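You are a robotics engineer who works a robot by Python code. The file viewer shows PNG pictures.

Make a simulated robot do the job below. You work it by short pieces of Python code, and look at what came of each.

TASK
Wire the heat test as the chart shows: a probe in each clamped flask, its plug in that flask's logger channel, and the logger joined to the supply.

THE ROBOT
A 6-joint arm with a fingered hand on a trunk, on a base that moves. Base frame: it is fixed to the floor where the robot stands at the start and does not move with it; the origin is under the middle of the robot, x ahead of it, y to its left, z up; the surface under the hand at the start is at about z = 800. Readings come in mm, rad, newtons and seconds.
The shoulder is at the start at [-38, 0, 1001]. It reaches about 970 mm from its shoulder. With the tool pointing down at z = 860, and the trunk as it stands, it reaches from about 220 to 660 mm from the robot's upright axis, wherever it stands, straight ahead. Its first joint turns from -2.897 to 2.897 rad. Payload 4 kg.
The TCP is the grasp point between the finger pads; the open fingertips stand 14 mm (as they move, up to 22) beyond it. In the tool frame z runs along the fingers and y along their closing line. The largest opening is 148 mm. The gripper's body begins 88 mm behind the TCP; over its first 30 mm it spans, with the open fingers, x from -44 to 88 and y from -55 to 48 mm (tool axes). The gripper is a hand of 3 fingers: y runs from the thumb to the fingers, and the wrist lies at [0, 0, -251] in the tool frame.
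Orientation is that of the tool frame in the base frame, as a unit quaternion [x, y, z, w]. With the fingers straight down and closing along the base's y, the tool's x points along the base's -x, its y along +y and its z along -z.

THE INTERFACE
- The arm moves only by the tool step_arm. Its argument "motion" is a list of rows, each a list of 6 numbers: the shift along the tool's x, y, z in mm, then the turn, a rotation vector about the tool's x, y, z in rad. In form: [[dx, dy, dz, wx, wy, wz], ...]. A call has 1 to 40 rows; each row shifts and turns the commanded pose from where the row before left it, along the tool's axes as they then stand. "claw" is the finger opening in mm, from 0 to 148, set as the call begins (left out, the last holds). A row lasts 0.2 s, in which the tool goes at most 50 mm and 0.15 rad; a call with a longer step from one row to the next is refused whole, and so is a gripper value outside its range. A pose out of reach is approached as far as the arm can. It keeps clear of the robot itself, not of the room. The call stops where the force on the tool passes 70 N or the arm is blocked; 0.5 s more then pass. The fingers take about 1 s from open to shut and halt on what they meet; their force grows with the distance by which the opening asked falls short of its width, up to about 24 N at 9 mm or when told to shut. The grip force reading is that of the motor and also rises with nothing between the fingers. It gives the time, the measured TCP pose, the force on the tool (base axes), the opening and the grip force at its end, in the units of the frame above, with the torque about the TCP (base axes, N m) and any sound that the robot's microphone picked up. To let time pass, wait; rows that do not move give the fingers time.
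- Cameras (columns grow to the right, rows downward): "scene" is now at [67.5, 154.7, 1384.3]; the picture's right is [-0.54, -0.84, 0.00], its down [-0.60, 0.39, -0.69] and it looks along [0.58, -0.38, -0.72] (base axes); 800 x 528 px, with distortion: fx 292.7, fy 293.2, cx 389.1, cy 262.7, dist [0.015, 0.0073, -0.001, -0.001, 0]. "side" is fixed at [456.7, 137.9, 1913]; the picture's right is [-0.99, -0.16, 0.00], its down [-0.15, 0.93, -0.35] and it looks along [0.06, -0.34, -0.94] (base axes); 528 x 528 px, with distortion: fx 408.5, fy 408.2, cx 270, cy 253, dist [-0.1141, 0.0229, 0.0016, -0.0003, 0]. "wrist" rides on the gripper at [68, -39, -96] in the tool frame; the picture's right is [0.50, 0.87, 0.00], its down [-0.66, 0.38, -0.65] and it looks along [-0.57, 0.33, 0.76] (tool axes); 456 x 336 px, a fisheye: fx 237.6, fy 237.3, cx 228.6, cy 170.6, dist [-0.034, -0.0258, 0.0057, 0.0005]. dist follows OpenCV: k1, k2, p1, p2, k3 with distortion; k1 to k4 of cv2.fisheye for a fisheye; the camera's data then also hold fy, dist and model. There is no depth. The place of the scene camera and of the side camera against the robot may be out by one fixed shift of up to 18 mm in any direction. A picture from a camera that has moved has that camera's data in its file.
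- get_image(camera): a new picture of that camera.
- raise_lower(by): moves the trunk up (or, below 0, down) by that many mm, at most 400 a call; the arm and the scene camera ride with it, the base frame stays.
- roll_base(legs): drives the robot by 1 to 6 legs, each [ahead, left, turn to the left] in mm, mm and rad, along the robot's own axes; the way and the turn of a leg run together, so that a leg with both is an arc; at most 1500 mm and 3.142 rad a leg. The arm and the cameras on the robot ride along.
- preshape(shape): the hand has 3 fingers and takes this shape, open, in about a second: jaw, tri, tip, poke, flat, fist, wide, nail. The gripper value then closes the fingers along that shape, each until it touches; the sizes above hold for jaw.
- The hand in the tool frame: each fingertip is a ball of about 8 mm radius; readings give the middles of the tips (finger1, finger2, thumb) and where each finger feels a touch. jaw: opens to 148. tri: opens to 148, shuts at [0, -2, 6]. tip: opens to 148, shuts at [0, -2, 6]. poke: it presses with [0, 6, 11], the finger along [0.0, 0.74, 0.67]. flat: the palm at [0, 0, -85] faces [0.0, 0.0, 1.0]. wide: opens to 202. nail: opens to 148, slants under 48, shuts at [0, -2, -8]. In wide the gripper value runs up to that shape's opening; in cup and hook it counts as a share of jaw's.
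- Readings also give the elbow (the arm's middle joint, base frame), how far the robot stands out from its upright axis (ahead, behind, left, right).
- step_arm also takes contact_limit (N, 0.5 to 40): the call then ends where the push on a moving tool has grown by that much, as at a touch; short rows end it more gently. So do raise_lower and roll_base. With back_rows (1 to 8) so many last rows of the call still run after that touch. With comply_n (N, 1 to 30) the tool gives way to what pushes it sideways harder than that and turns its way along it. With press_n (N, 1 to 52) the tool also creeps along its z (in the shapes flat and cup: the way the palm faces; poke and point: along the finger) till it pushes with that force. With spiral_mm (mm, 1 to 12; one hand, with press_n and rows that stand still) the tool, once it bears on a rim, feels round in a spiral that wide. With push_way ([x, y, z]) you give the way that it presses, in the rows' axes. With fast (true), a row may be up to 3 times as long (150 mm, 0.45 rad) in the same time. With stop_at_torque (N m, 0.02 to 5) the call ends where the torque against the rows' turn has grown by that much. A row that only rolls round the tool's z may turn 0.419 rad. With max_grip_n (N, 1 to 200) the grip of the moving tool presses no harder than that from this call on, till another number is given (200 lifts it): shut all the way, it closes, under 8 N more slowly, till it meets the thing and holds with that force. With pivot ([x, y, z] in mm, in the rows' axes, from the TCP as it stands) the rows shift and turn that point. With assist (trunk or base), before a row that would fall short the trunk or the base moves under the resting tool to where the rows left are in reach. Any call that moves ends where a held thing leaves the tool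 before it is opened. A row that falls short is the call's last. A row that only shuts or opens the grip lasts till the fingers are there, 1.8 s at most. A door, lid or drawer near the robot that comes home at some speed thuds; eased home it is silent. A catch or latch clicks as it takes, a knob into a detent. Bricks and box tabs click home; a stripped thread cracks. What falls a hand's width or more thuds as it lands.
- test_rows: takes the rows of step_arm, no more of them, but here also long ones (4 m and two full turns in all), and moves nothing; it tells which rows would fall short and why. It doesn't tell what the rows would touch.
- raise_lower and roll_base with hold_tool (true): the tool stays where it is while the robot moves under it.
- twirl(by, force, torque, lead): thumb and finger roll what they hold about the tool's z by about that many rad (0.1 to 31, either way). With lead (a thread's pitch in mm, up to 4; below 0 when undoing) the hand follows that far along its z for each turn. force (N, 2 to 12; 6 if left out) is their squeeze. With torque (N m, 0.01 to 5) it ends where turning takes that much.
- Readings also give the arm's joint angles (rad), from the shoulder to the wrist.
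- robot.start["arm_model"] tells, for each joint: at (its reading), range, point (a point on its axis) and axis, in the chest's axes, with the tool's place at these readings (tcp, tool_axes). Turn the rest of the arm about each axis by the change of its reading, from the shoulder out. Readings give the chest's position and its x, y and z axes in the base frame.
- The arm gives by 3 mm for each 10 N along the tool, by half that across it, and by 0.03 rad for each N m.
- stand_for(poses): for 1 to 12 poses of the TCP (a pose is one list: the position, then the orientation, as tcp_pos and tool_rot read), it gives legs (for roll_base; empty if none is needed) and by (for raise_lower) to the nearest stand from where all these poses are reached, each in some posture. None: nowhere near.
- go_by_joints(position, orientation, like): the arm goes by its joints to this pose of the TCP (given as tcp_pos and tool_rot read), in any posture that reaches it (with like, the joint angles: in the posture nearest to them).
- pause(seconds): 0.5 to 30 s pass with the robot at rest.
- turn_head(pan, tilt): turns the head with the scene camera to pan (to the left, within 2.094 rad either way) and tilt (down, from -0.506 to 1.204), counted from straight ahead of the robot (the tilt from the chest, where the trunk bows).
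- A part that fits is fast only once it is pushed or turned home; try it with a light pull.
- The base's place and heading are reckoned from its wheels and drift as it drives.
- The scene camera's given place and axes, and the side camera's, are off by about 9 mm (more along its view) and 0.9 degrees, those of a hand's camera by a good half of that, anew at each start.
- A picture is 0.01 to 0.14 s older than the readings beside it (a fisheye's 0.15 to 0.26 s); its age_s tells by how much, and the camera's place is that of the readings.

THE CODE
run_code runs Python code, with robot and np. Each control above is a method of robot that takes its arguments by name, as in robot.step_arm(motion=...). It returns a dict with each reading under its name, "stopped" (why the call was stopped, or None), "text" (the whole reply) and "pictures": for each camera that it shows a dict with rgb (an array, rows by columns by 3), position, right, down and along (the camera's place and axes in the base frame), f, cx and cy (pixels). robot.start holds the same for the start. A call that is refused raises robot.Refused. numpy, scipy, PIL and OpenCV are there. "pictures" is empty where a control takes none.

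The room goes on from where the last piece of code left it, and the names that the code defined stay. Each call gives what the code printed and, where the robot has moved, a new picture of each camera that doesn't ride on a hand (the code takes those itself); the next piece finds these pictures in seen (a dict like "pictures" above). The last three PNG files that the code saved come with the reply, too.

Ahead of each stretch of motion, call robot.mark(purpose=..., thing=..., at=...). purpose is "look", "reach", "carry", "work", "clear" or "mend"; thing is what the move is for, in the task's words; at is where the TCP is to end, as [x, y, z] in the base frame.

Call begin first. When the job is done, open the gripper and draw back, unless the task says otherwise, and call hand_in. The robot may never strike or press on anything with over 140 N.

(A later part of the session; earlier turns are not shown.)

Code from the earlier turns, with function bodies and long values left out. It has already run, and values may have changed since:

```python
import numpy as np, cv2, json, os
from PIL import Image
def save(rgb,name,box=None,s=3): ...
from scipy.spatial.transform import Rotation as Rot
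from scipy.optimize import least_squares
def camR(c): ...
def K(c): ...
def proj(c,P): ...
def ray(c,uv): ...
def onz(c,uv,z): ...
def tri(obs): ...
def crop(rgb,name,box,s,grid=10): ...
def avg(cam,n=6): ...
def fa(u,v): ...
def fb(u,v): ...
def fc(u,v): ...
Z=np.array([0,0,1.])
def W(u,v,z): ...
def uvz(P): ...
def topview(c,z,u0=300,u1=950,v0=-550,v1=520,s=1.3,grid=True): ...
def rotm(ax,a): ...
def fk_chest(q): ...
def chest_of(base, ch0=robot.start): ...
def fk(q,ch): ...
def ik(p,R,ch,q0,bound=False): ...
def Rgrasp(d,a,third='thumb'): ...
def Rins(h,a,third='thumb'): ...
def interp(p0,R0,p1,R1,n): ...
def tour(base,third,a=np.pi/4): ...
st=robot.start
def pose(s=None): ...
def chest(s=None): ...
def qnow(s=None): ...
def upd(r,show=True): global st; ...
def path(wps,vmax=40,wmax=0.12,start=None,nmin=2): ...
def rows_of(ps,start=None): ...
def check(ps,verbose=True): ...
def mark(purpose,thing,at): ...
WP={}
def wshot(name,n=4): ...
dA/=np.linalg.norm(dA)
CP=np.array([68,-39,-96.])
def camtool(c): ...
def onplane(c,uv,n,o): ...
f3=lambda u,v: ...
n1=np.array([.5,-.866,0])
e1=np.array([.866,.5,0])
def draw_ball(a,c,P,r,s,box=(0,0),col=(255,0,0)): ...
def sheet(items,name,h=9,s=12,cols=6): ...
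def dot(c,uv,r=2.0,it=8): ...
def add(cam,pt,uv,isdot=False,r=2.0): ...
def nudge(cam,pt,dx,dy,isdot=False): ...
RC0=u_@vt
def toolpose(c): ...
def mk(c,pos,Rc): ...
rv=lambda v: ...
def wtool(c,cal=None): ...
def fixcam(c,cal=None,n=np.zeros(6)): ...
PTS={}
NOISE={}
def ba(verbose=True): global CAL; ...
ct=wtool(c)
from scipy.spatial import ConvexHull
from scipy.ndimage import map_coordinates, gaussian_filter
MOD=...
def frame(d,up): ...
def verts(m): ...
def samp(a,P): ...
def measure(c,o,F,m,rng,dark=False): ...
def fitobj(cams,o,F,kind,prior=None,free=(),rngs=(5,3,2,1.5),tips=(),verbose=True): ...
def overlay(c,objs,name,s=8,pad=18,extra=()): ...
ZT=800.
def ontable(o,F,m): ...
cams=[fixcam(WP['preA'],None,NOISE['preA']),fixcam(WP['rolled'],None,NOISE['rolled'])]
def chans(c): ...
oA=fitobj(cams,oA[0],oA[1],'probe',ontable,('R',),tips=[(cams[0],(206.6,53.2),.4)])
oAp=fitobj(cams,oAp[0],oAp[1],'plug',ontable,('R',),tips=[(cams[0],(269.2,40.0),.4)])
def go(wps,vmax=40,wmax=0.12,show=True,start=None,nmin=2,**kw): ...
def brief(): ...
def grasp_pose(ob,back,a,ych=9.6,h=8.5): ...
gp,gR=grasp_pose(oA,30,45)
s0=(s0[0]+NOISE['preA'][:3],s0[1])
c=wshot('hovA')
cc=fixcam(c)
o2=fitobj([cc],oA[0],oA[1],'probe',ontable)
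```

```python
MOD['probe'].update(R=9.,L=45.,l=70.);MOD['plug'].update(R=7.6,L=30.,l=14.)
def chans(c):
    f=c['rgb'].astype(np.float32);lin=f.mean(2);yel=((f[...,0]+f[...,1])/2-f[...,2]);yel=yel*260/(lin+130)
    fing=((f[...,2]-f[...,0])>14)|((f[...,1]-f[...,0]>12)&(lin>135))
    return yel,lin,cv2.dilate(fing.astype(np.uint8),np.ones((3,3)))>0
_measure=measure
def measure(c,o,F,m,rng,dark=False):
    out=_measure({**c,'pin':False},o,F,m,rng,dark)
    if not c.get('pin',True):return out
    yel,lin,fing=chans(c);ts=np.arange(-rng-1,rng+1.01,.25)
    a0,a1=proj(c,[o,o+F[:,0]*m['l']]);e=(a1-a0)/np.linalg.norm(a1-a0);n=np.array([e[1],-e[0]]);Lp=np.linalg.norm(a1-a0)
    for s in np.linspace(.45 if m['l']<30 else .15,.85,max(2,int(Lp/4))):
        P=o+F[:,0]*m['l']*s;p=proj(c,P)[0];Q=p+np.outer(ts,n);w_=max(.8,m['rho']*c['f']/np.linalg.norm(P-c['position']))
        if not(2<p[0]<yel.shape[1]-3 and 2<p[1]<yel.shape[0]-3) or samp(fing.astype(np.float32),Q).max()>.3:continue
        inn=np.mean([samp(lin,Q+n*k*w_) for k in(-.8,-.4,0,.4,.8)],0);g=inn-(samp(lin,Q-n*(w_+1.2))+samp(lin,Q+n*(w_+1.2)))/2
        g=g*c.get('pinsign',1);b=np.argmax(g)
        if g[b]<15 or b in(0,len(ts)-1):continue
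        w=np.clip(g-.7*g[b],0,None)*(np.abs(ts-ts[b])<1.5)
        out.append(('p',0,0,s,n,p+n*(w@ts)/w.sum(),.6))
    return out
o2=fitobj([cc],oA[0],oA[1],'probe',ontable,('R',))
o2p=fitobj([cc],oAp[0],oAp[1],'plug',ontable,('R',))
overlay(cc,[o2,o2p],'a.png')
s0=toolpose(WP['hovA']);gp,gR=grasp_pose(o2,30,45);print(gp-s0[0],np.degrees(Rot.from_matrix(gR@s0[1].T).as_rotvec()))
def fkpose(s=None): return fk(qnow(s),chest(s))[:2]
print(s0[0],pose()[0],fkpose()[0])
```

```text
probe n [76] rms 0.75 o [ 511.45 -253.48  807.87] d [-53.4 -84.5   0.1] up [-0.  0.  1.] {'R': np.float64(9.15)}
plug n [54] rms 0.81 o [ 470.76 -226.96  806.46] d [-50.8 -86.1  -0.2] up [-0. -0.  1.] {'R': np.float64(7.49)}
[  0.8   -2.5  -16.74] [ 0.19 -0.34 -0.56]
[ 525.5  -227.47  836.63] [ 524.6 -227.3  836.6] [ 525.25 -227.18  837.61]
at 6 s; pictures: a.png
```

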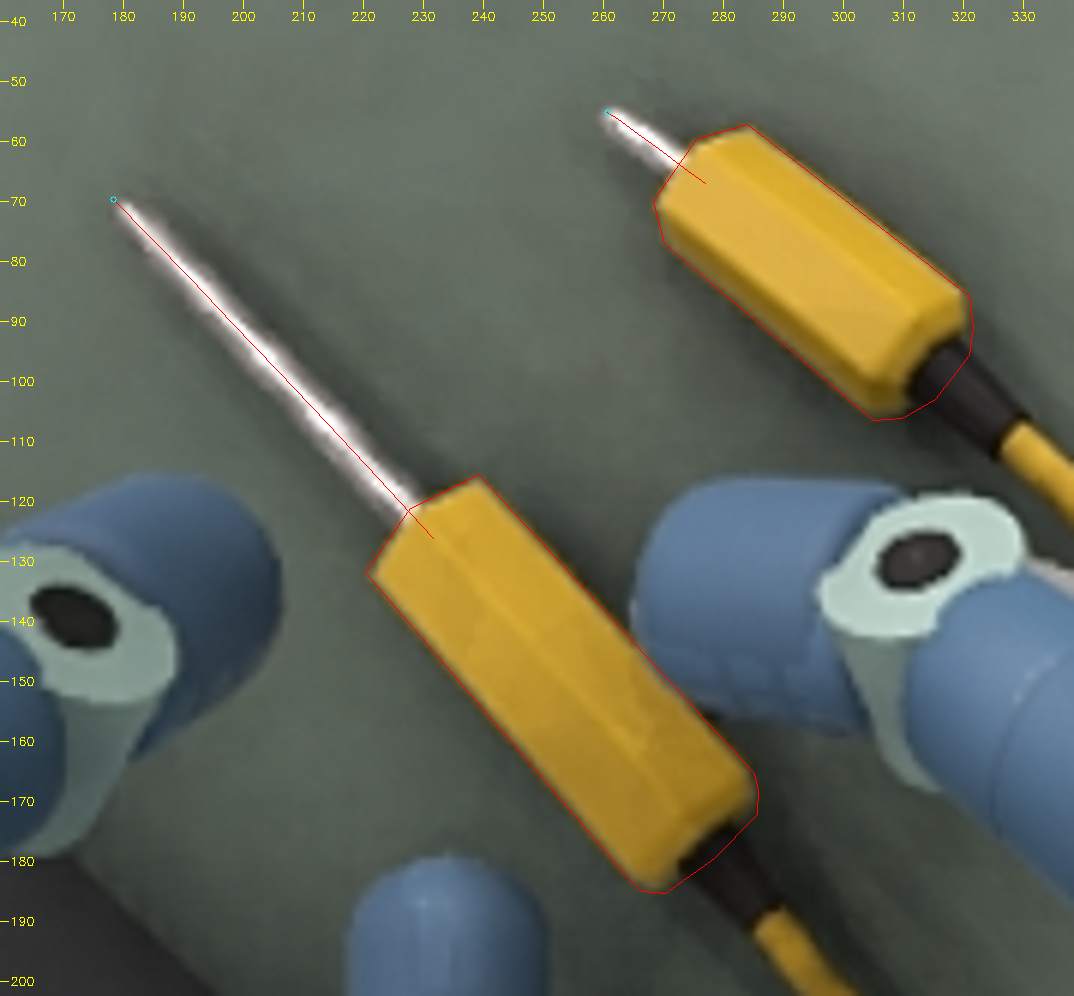

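```python
def toolpose(c):
    p,R=c['tool'];R2=camR(c).T@RC0
    R=Rot.from_matrix([R,R2]).mean().as_matrix()
    ps=[p,c['position']-R@CP]
    return np.mean(ps,0),R
go([(gp+Z*8,gR),(gp-Z*1.5,gR)],vmax=4,start=s0,contact_limit=3,claw=31)
c=wshot('lowA');cc=fixcam(c)
o3=fitobj([cc],o2[0],o2[1],'probe',ontable)
overlay(cc,[o3],'a.png',pad=70)
def tipsw(s=None):
    p,R=pose(s);return np.array((s or st)['fingertips'])@R.T+p
print(tipsw(),toolpose(c)[0],fkpose()[0])
def intool(c,ob):
    p,R=toolpose(c);return R.T@(ob[0]-p),R.T@ob[1],ob[2]
print(intool(c,o3)[:2])
```

```text
time_s: 7.6 | tcp_pos: [527.1, -230.1, 820.5] | force: [0.8, -0.8, 2.6] | torque: [-0.03, -0.01, 0.0] | finger_gap: 29.9 | gripper_force: 0.0 | fingertips: [[20.1, 10.3, 5.8], [-20.0, 10.7, 5.7], [0.5, -23.8, 5.0]] | touch: [[16.6, 14.3, 14.2], [-16.7, 13.8, 14.8], -] | joint angles: [0.086, 0.616, 0.0, 1.597, -0.705, 1.246, -0.686] | stopped in row 7: the force on the tool changed by as much as was asked; the commanded pose now lies on the row's line, as far along as the tool got
  off [ 0.8  -0.13  2.12] [ 0.2   0.   -0.05]
probe n [84] rms 1.07 o [ 511.19 -253.82  807.86] d [-53.2 -84.7  -1.3] up [-0.01 -0.01  1.  ] {}
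[[ 511.82 -216.62  809.16]
 [ 545.89 -237.77  808.88]
 [ 515.79 -247.09  833.73]] [ 527.31 -229.69  820.83] [ 527.27 -230.5   821.95]
(array([  0.71, -11.46,  29.64]), array([[-0.  , -1.  ,  0.01],
       [-0.7 , -0.  , -0.71],
       [ 0.71, -0.01, -0.7 ]]))
at 8 s; pictures: scene, side, a.png
```

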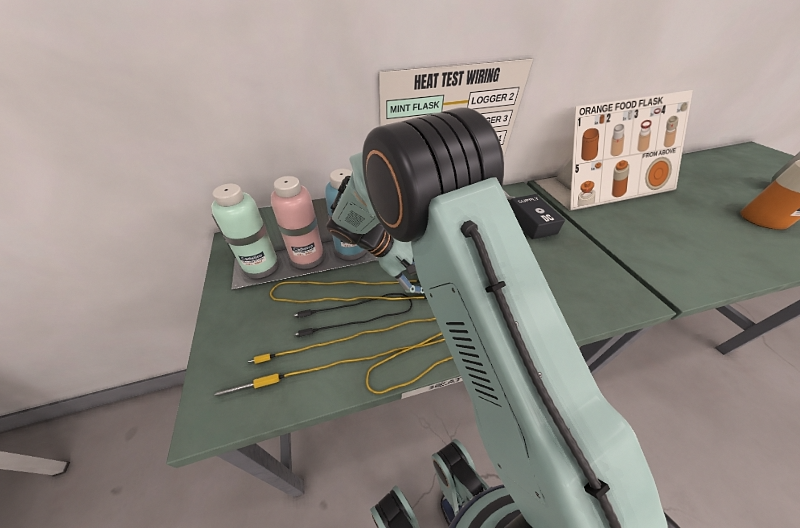

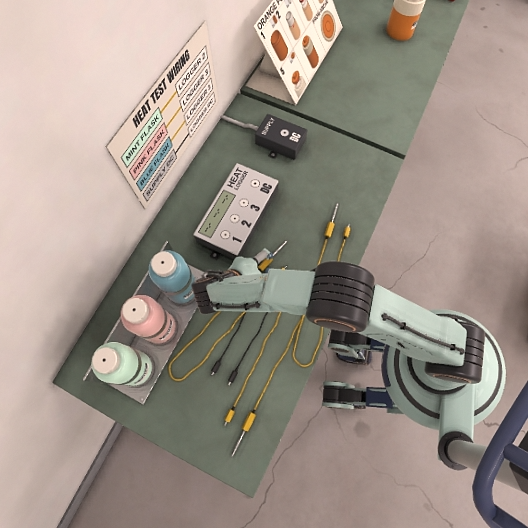

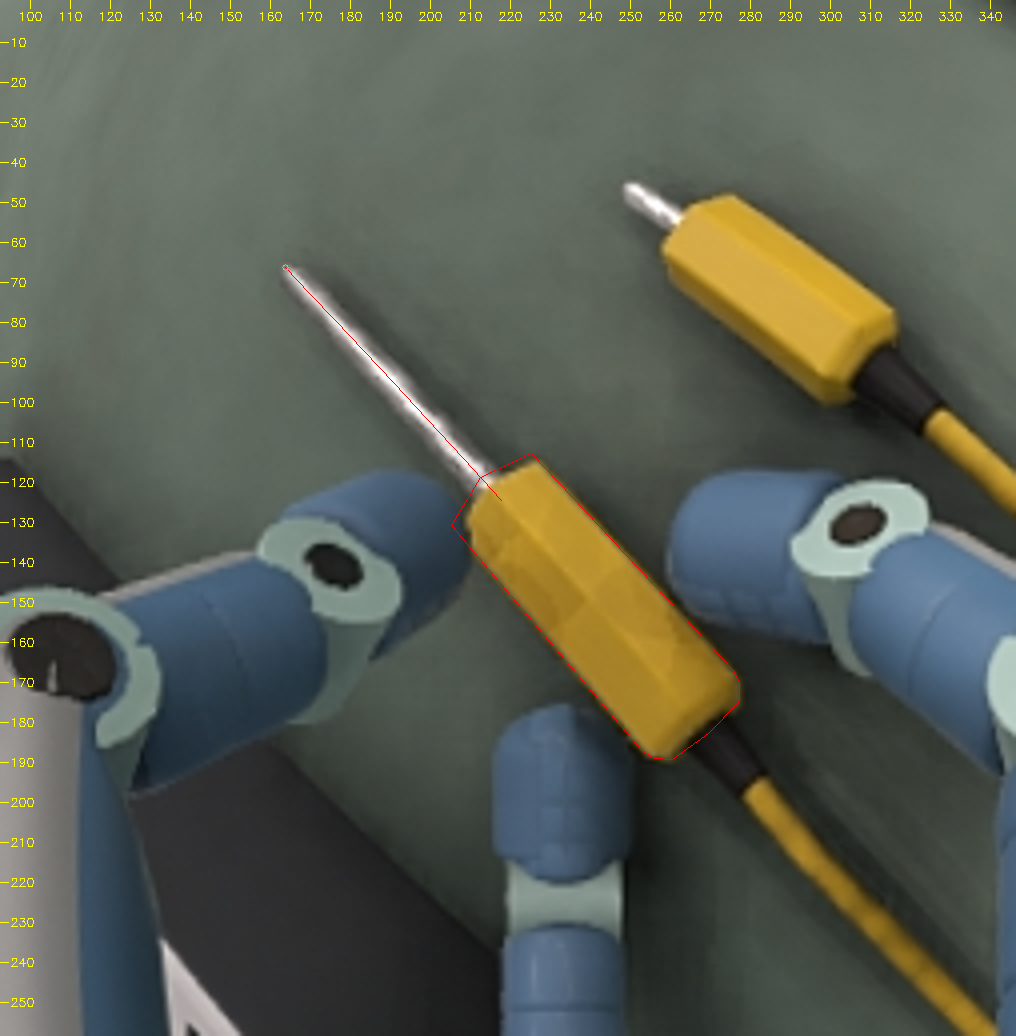

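```python
p,R=pose()
dn=R.T@(-Z*1.0)
upd(robot.step_arm(motion=[[*map(float,dn*.5),0,0,0],[*map(float,dn*.5),0,0,0],[0]*6,[0]*6],claw=8),False);brief()
c=wshot('gripA');cc=fixcam(c)
o4=fitobj([cc],o3[0],o3[1],'probe',ontable)
overlay(cc,[o4],'a.png',pad=70)
print(intool(c,o4)[:2])
```

```text
time_s: 8.9 | tcp_pos: [525.8, -232.6, 818.9] | force: [0.8, 0.3, -0.3] | mean force: [0.27, 0.2, -0.06] | torque: [0.04, 0.01, 0.02] | finger_gap: 17.5 | gripper_force: 24.0 | fingertips: [[12.0, 2.0, 3.2], [-12.6, 2.9, 2.8], [0.0, -3.7, -1.5]] | touch: [[8.5, 5.1, 10.2], [-7.8, 5.4, 10.5], [0.2, -3.1, 6.6]] | joint angles: [0.087, 0.62, 0.0, 1.6, -0.705, 1.243, -0.684]
probe n [56] rms 0.93 o [ 510.19 -257.3   807.71] d [-54.4 -83.9   0.2] up [-0.  0.  1.] {}
(array([  0.06, -13.28,  29.19]), array([[ 0.01, -1.  ,  0.01],
       [-0.71, -0.02, -0.7 ],
       [ 0.7 ,  0.  , -0.71]]))
at 9 s; pictures: scene, side, a.png
```

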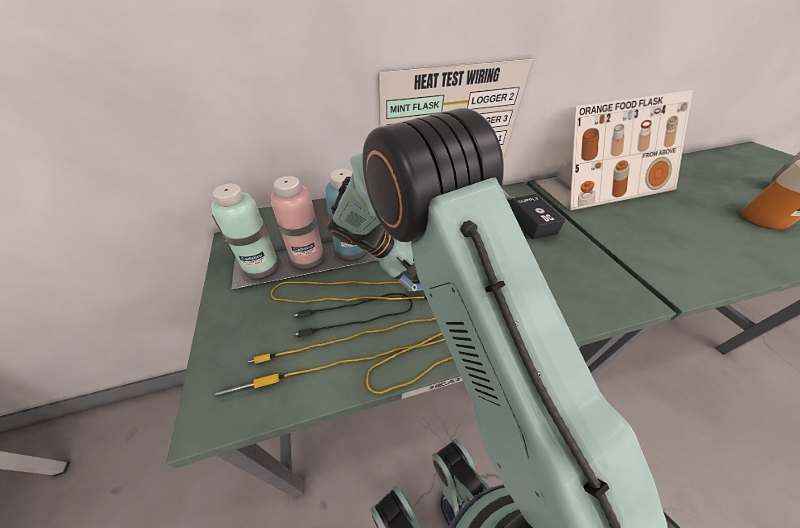

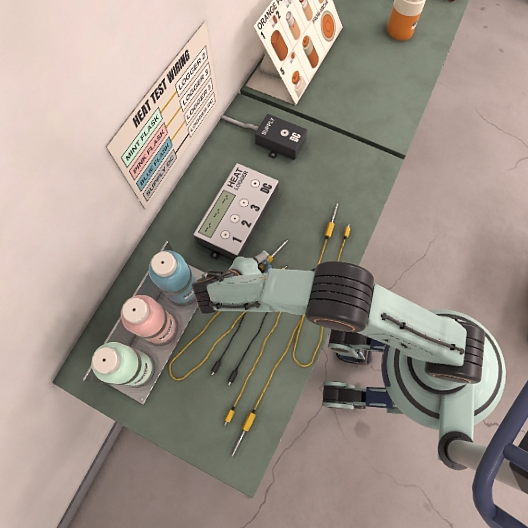

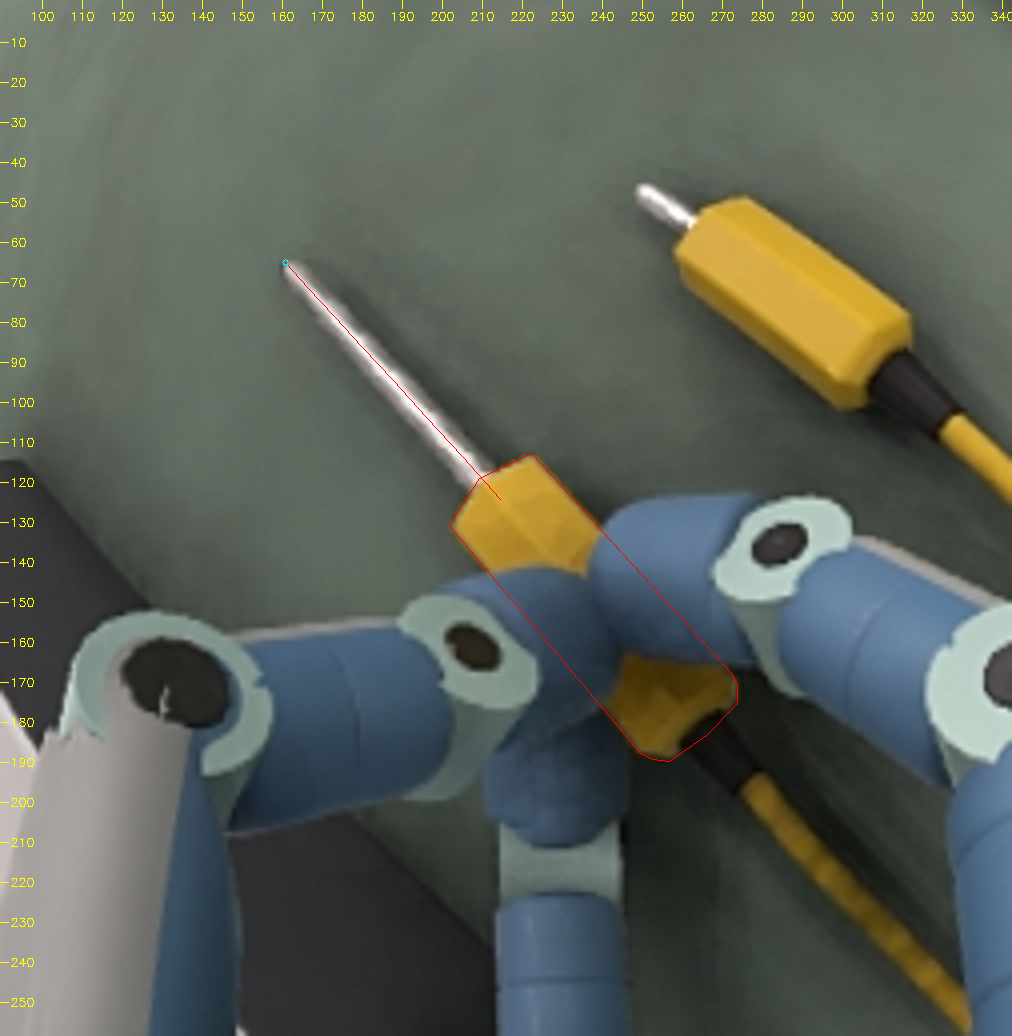

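```python
mark('carry','probe for the mint flask',PTS['mint']+Z*120)
p,R=pose()
go([(p+Z*25,R)],vmax=8)
c=wshot('liftA');ct=wtool(c)
h4=intool(WP['gripA'],o4)
def inhand(o,F,m): return [o[0]/1.5,(o-F[:,0]*28)[0]/.7]
h5=fitobj([ct],h4[0],h4[1],'probe',inhand,rngs=(8,5,3,2))
overlay(ct,[h5],'a.png',pad=70)
```

```text
time_s: 10.4 | tcp_pos: [525.3, -231.5, 845.2] | force: [0.2, 0.1, 0.2] | torque: [0.01, 0.01, -0.01] | finger_gap: 16.9 | gripper_force: 23.7 | fingertips: [[12.0, 2.0, 3.2], [-11.5, 3.4, 4.0], [-0.1, 0.9, -3.8]] | touch: [[7.6, 4.3, 11.2], [-7.5, 5.1, 10.8], [0.7, 2.1, 3.9]] | joint angles: [0.087, 0.572, 0.0, 1.6, -0.696, 1.276, -0.716]
  off [-0.5  1.1  1.3] [ 0.06 -0.19  0.17]
probe n [65] rms 0.42 o [ -0.73 -15.55  24.19] d [  0.3 -89.3  45. ] up [ 0.01 -0.45 -0.89] {}
at 11 s; pictures: scene, side, a.png
```

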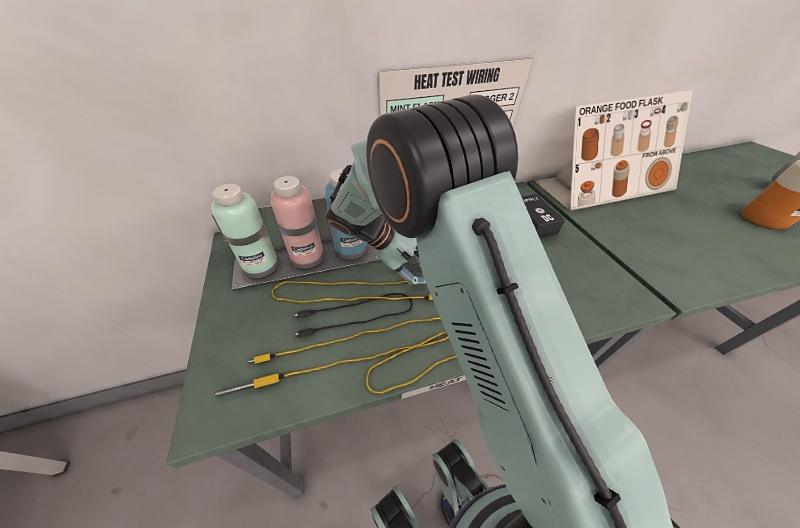

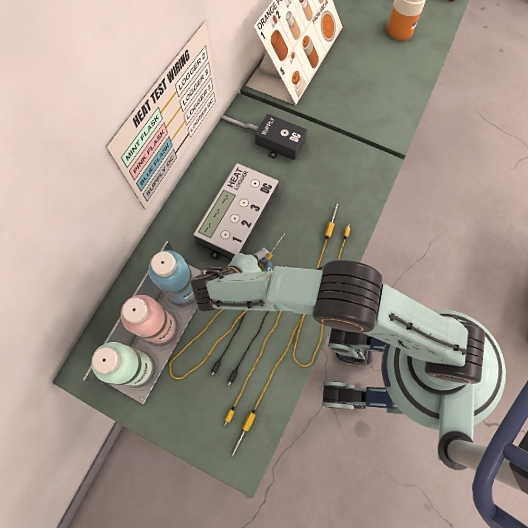

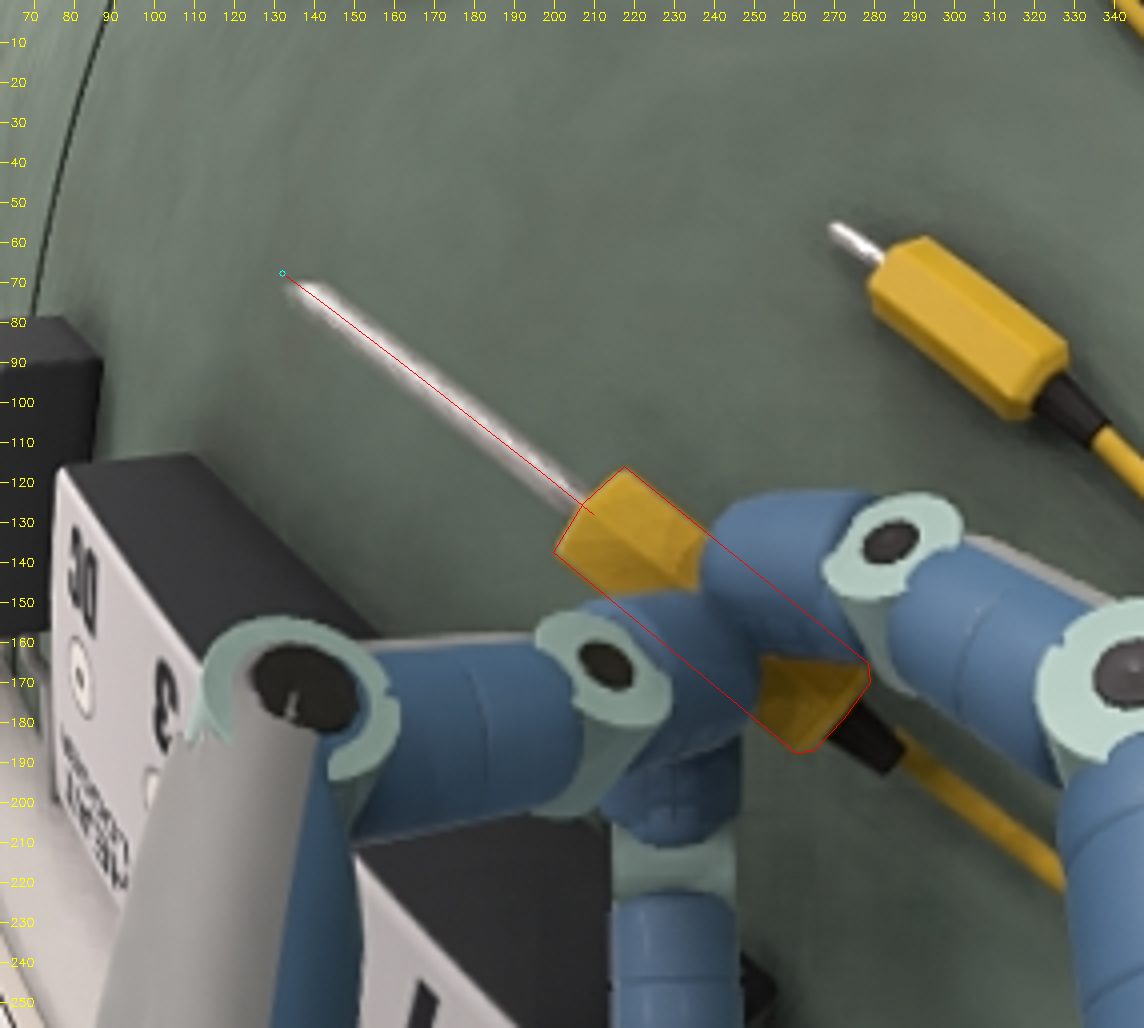

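```python
upd(robot.pause(seconds=1.0),False);brief()
c=wshot('liftA2');ct=wtool(c)
h6=fitobj([ct],h5[0],h5[1],'probe',inhand,rngs=(8,5,3,2))
overlay(ct,[h6],'a.png',pad=40)
```

```text
time_s: 11.8 | tcp_pos: [525.2, -231.5, 845.2] | force: [0.5, -0.8, 0.1] | mean force: [-0.13, -0.15, -0.35] | torque: [0.01, -0.02, -0.01] | finger_gap: 15.9 | gripper_force: 21.9 | fingertips: [[11.4, 2.2, 4.2], [-12.5, 1.9, 4.4], [-0.1, 0.9, -3.8]] | touch: [[7.7, 4.1, 11.1], [-7.0, 3.8, 9.3], [1.4, 2.2, 4.2]] | joint angles: [0.087, 0.572, 0.0, 1.599, -0.696, 1.278, -0.716]
probe n [66] rms 0.43 o [ -0.95 -17.84  19.61] d [ -3.1 -95.1  30.8] up [ 0.01 -0.31 -0.95] {}
at 12 s; pictures: scene, side, a.png
```

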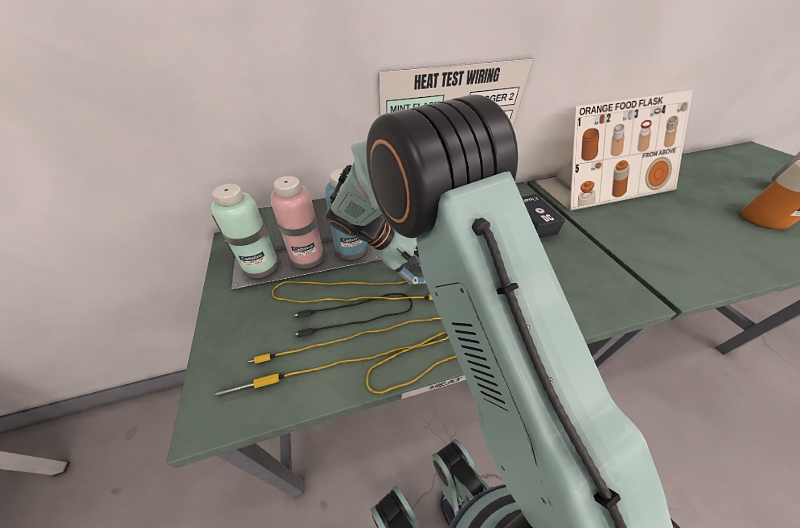

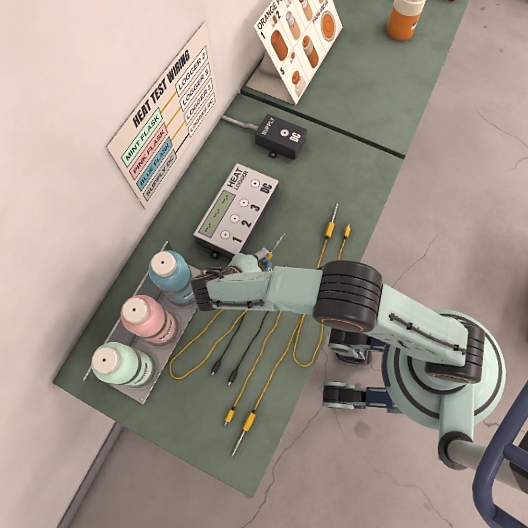

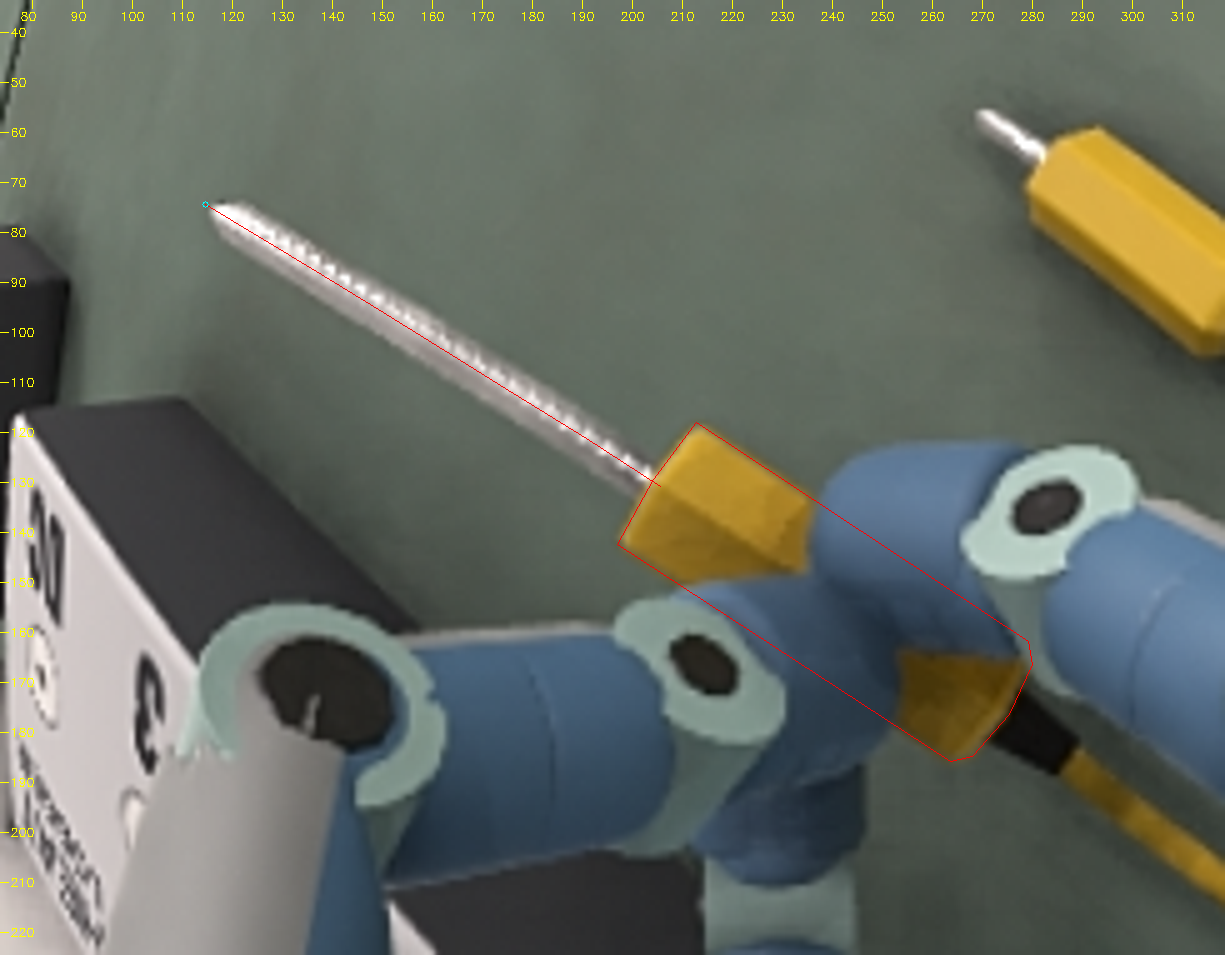

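```python
p,R=pose()
mark('mend','probe for the mint flask',p-Z*25)
go([(p-Z*24.5,R)],vmax=5,contact_limit=4)
upd(robot.step_arm(motion=[[0]*6,[0]*6],claw=32),False);brief()
c=wshot('downA');cc=fixcam(c)
o7=fitobj([cc],o4[0],o4[1],'probe',ontable,rngs=(10,6,3,2))
overlay(cc,[o7],'a.png',pad=70)
c=WP['liftA'];ct=wtool(c);box=(170,100,320,230);a=crop(c['rgb'],'b.png',box,8)
for T in c['tips']: draw_ball(a,ct,T,8,8,box[:2])
for T in [[7.6,4.3,11.2],[-7.5,5.1,10.8],[0.7,2.1,3.9]]: draw_ball(a,ct,np.array(T),.7,8,box[:2],(0,255,0))
Image.fromarray(a).save('b.png')
```

```text
time_s: 14.0 | tcp_pos: [525.8, -229.0, 821.2] | force: [1.0, 1.0, 4.4] | torque: [-0.02, 0.02, -0.01] | finger_gap: 13.2 | gripper_force: 13.3 | fingertips: [[11.0, -0.2, 3.3], [-9.5, 1.1, 2.9], [-0.8, 0.3, -3.0]] | joint angles: [0.084, 0.616, 0.0, 1.599, -0.705, 1.246, -0.684] | stopped in row 7: the force on the tool changed by as much as was asked; the commanded pose now lies on the row's line, as far along as the tool got
  off [0.6 2.5 0.5] [ 0.03  0.1  -0.04]
time_s: 16.0 | tcp_pos: [526.8, -230.4, 821.0] | force: [0.6, -0.5, 0.3] | mean force: [-0.04, 0.03, 0.96] | torque: [-0.01, -0.04, 0.01] | finger_gap: 31.5 | gripper_force: 0.1 | fingertips: [[21.2, 12.1, 7.0], [-20.0, 12.4, 6.5], [0.3, -24.6, 5.5]] | touch: [[18.4, 14.6, 14.9], -, -] | joint angles: [0.084, 0.614, 0.0, 1.599, -0.703, 1.248, -0.686]
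probe n [88] rms 1.32 o [ 511.92 -254.79  807.8 ] d [-49.5 -86.9  -1. ] up [-0.01 -0.01  1.  ] {}
at 16 s; pictures: scene, side, a.png, b.png
```

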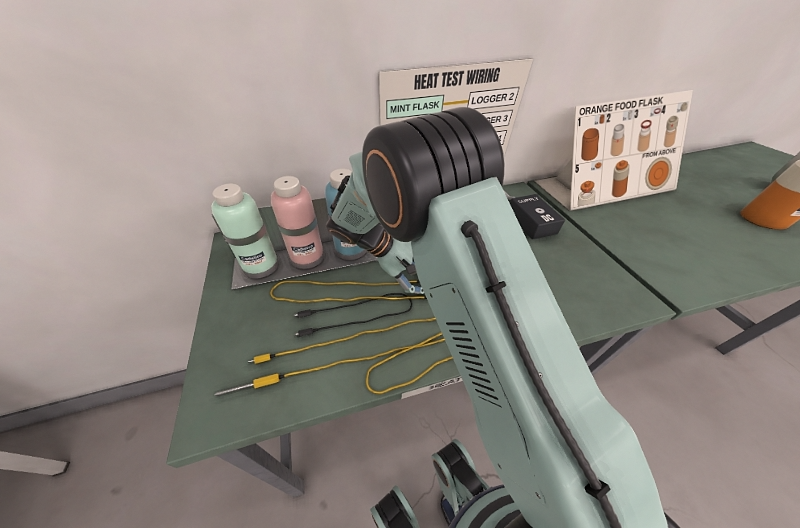

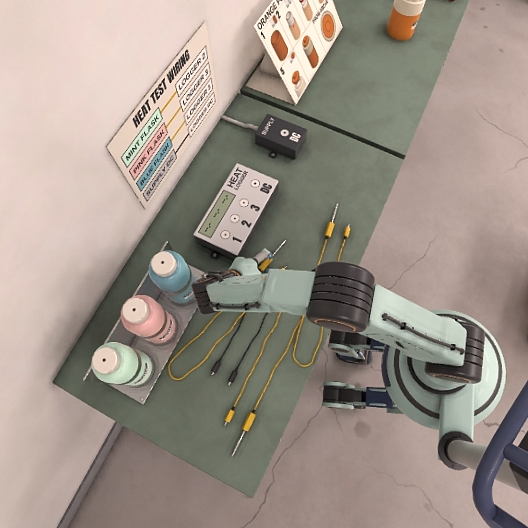

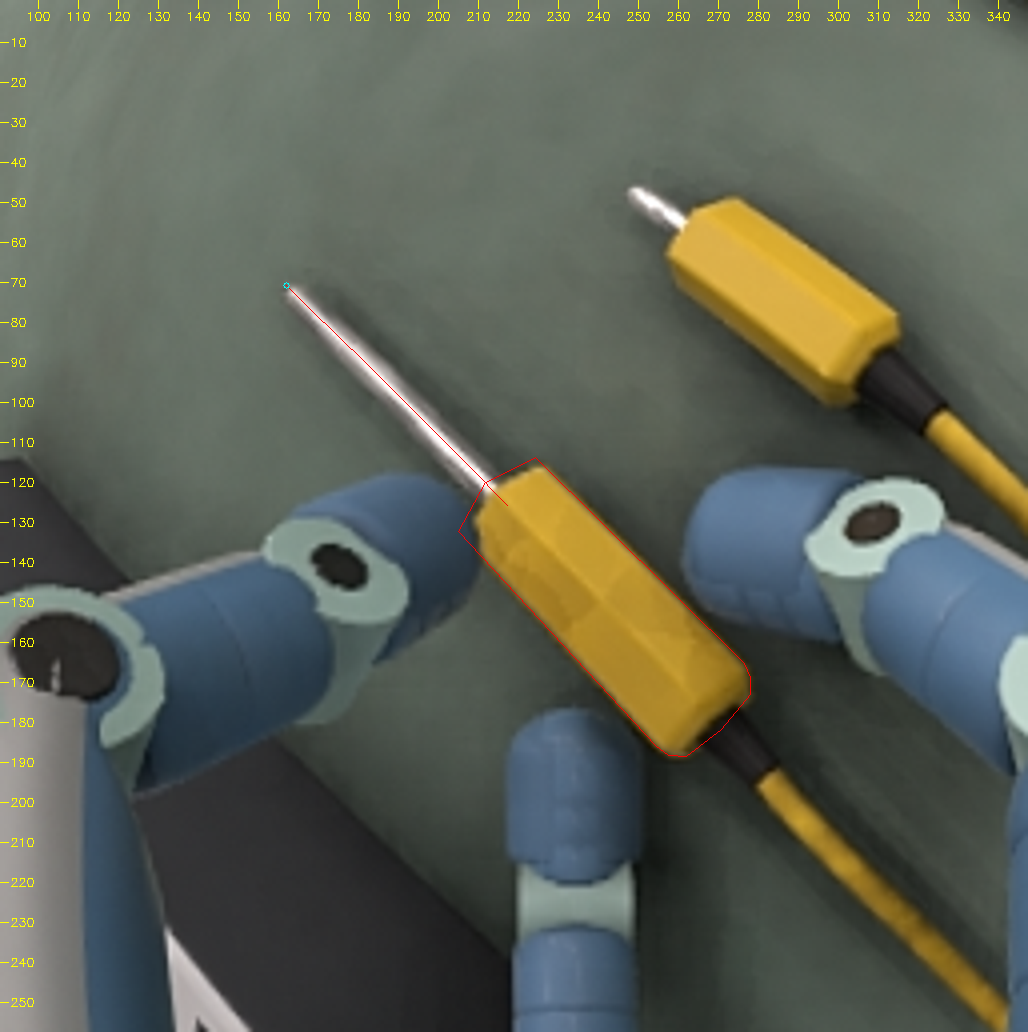

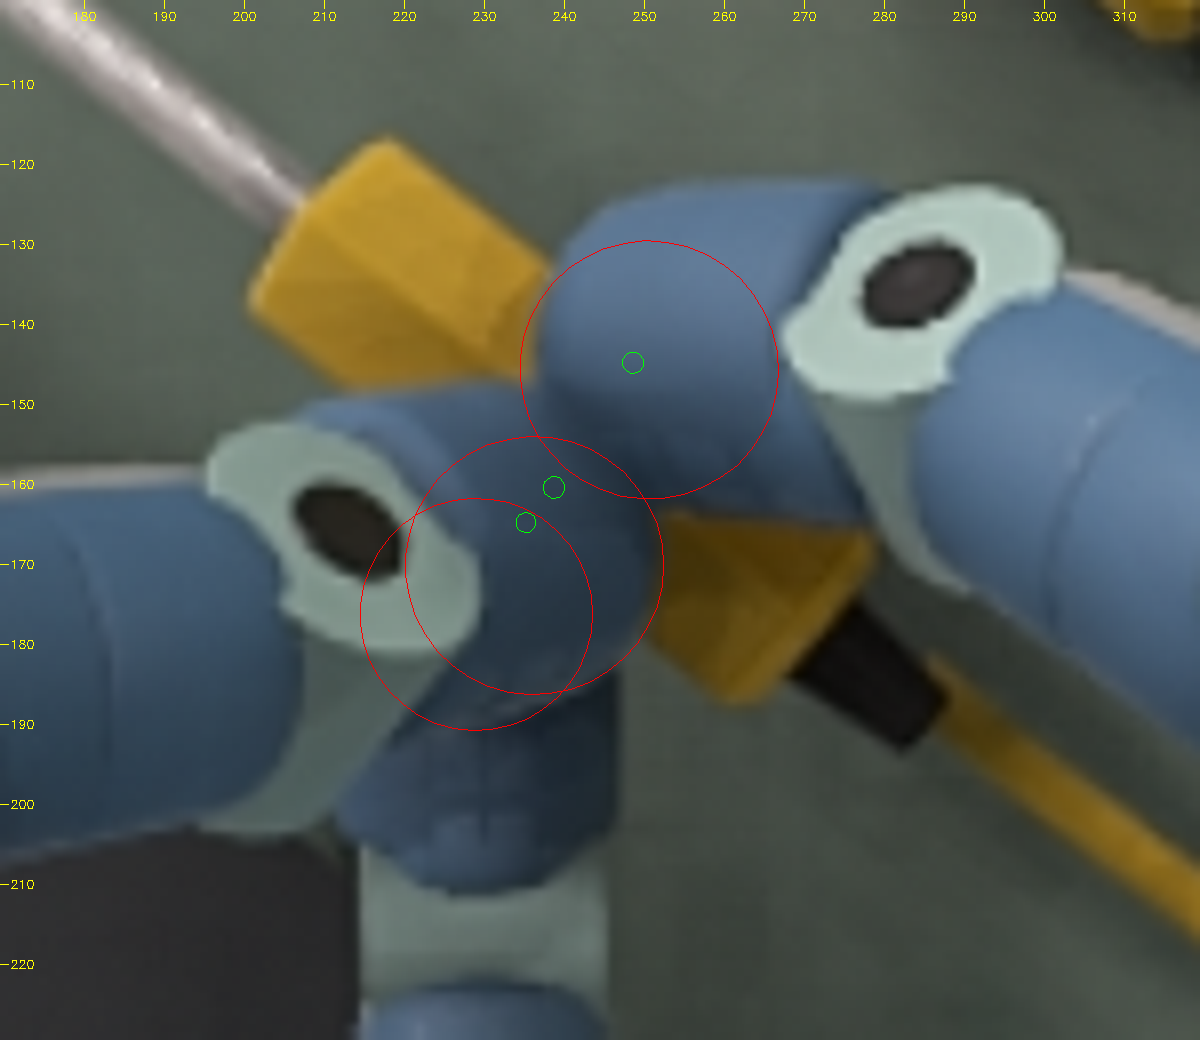

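```python
def wrows(vecs):
    R=pose()[1];return [[*map(float,R.T@np.array(v,float)),0,0,0] for v in vecs]
mark('mend','probe for the mint flask',pose()[0]-Z*3)
upd(robot.step_arm(motion=wrows([-Z*1.3,-Z*1.3]),claw=25),False);brief()
upd(robot.step_arm(motion=wrows([-Z*.5,-Z*.5,0*Z,0*Z]),claw=0,max_grip_n=6),False);brief()
c=wshot('gripA2');cc=fixcam(c)
o8=fitobj([cc],o7[0],o7[1],'probe',lambda o,F,m:[(o[2]-807.8)/1,F[2,0]/.02],rngs=(6,4,3,2))
overlay(cc,[o8],'a.png',pad=50)
print(intool(c,o8)[:2])
```

```text
time_s: 16.9 | tcp_pos: [525.7, -232.2, 818.6] | force: [-0.4, -0.3, 3.0] | torque: [-0.01, -0.03, 0.02] | finger_gap: 24.0 | gripper_force: 0.1 | fingertips: [[13.4, 3.7, 2.9], [-14.2, 3.3, 3.2], [-0.4, -13.7, 2.9]] | touch: [[7.0, 5.8, 5.1], [-7.7, 6.0, 4.7], -] | joint angles: [0.086, 0.62, 0.0, 1.602, -0.707, 1.241, -0.681]
time_s: 18.8 | tcp_pos: [526.7, -231.5, 817.4] | force: [0.0, 0.4, 5.6] | mean force: [-0.24, -0.51, 5.78] | torque: [-0.01, 0.04, -0.01] | finger_gap: 15.7 | gripper_force: 6.3 | fingertips: [[15.4, 8.0, 4.3], [-15.0, 7.3, 3.5], [-0.1, -11.1, 5.1]] | touch: [[9.4, 8.7, 6.2], [-8.7, 7.8, 4.8], [0.0, -7.8, 8.8]] | joint angles: [0.086, 0.623, 0.0, 1.597, -0.707, 1.243, -0.681]
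probe n [65] rms 1.09 o [ 510.84 -259.69  806.11] d [-59.4 -79.5  12.7] up [-0.11  0.23  0.97] {}
(array([ -1.17, -14.86,  30.73]), array([[ 0.08, -0.97,  0.21],
       [-0.79, -0.19, -0.58],
       [ 0.61, -0.12, -0.78]]))
at 19 s; pictures: scene, side, a.png
```

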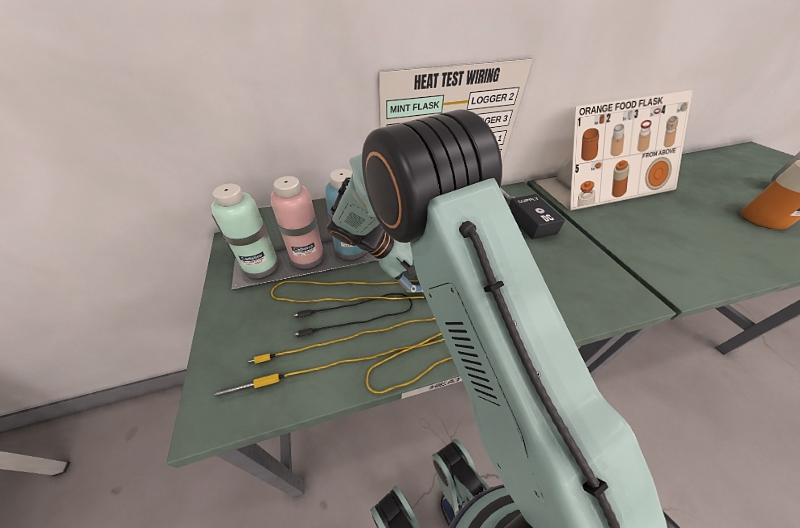

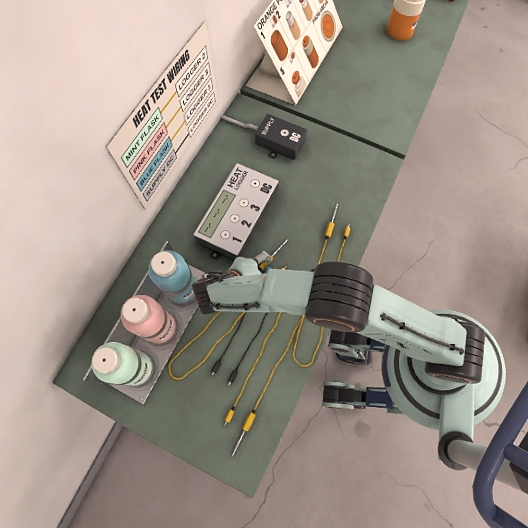

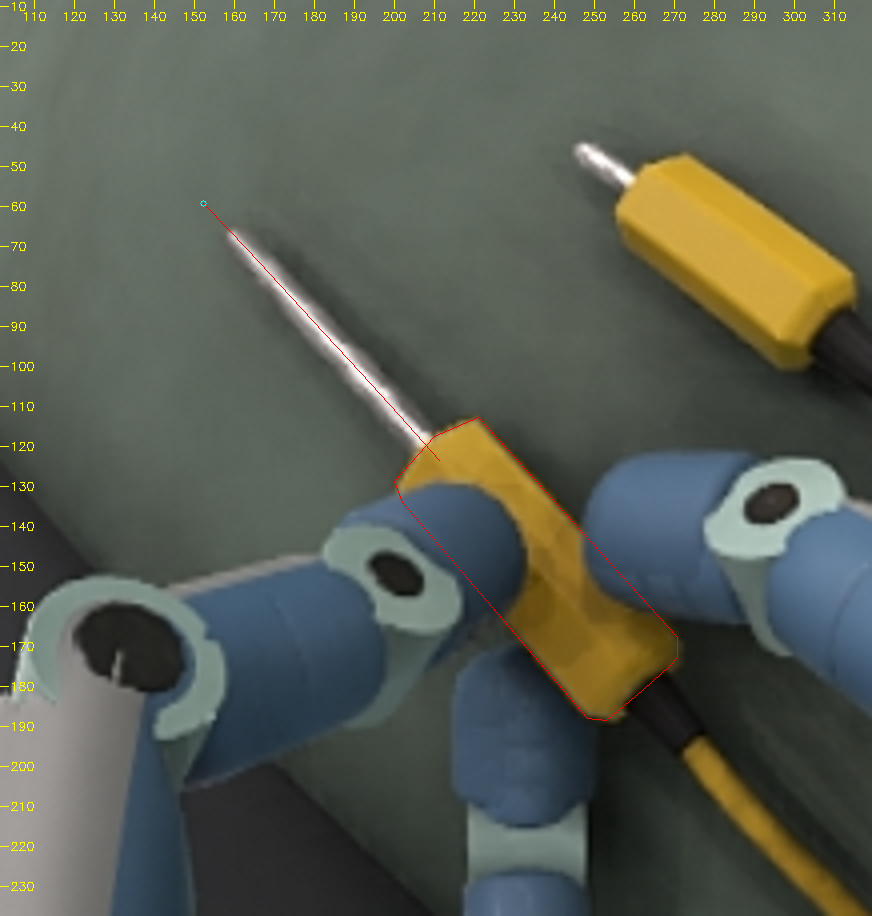

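```python
mark('carry','probe for the mint flask',PTS['mint']+Z*120)
p,R=pose()
go([(p+Z*25,R)],vmax=8)
def findtip(c,o,F,m,span=14):
    yel,lin,fing=chans(c);a0,a1=proj(c,[o+F[:,0]*m['l']*.6,o+F[:,0]*m['l']]);e=(a1-a0)/np.linalg.norm(a1-a0);n=np.array([e[1],-e[0]])
    w_=max(.8,m['rho']*c['f']/np.linalg.norm(o+F[:,0]*m['l']-c['position']))
    ts=np.arange(-span,span,.25);Q=a1+np.outer(ts,e)
    g=np.max([samp(lin,Q+n*k*w_) for k in(-.4,0,.4)],0)-(samp(lin,Q-n*(w_+1.5))+samp(lin,Q+n*(w_+1.5)))/2
    g=g*c.get('pinsign',1);top=np.percentile(g,85);idx=np.where(g>.3*top)[0]
    return a1+e*ts[idx[-1]]
def fitheld(c,ob,kind,prior,rngs=(8,5,3,2),tip=None):
    h=fitobj([c],ob[0],ob[1],kind,prior,rngs=rngs,verbose=False)
    uv=findtip(c,*h,span=14 if kind=='probe' else 7) if tip is None else np.array(tip,float)
    return fitobj([c],h[0],h[1],kind,prior,rngs=(3,2),tips=[(c,uv,.4)]),uv
c=wshot('liftA3');ct=wtool(c)
h9,uv=fitheld(ct,h4,'probe',inhand)
overlay(ct,[h9],'a.png',pad=50);print(uv)
```

```text
time_s: 20.4 | tcp_pos: [525.4, -231.4, 841.1] | force: [-0.1, 0.3, -0.7] | torque: [-0.01, -0.01, 0.01] | finger_gap: 12.8 | gripper_force: 5.9 | fingertips: [[12.9, 5.3, 4.0], [-11.3, 6.1, 4.4], [0.0, -5.3, 3.3]] | touch: [[8.1, 8.6, 9.2], [-7.4, 7.6, 7.8], -] | joint angles: [0.087, 0.578, 0.0, 1.599, -0.698, 1.272, -0.712]
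  off [-1.3  0.1 -1.3] [ 0.21 -0.04 -0.27]
probe n [58] rms 1.16 o [ -2.62 -10.56  35.99] d [  0.7 -71.4  70. ] up [ 0.15 -0.69 -0.71] {}
[164.02  67.37]
at 20 s; pictures: scene, side, a.png
```

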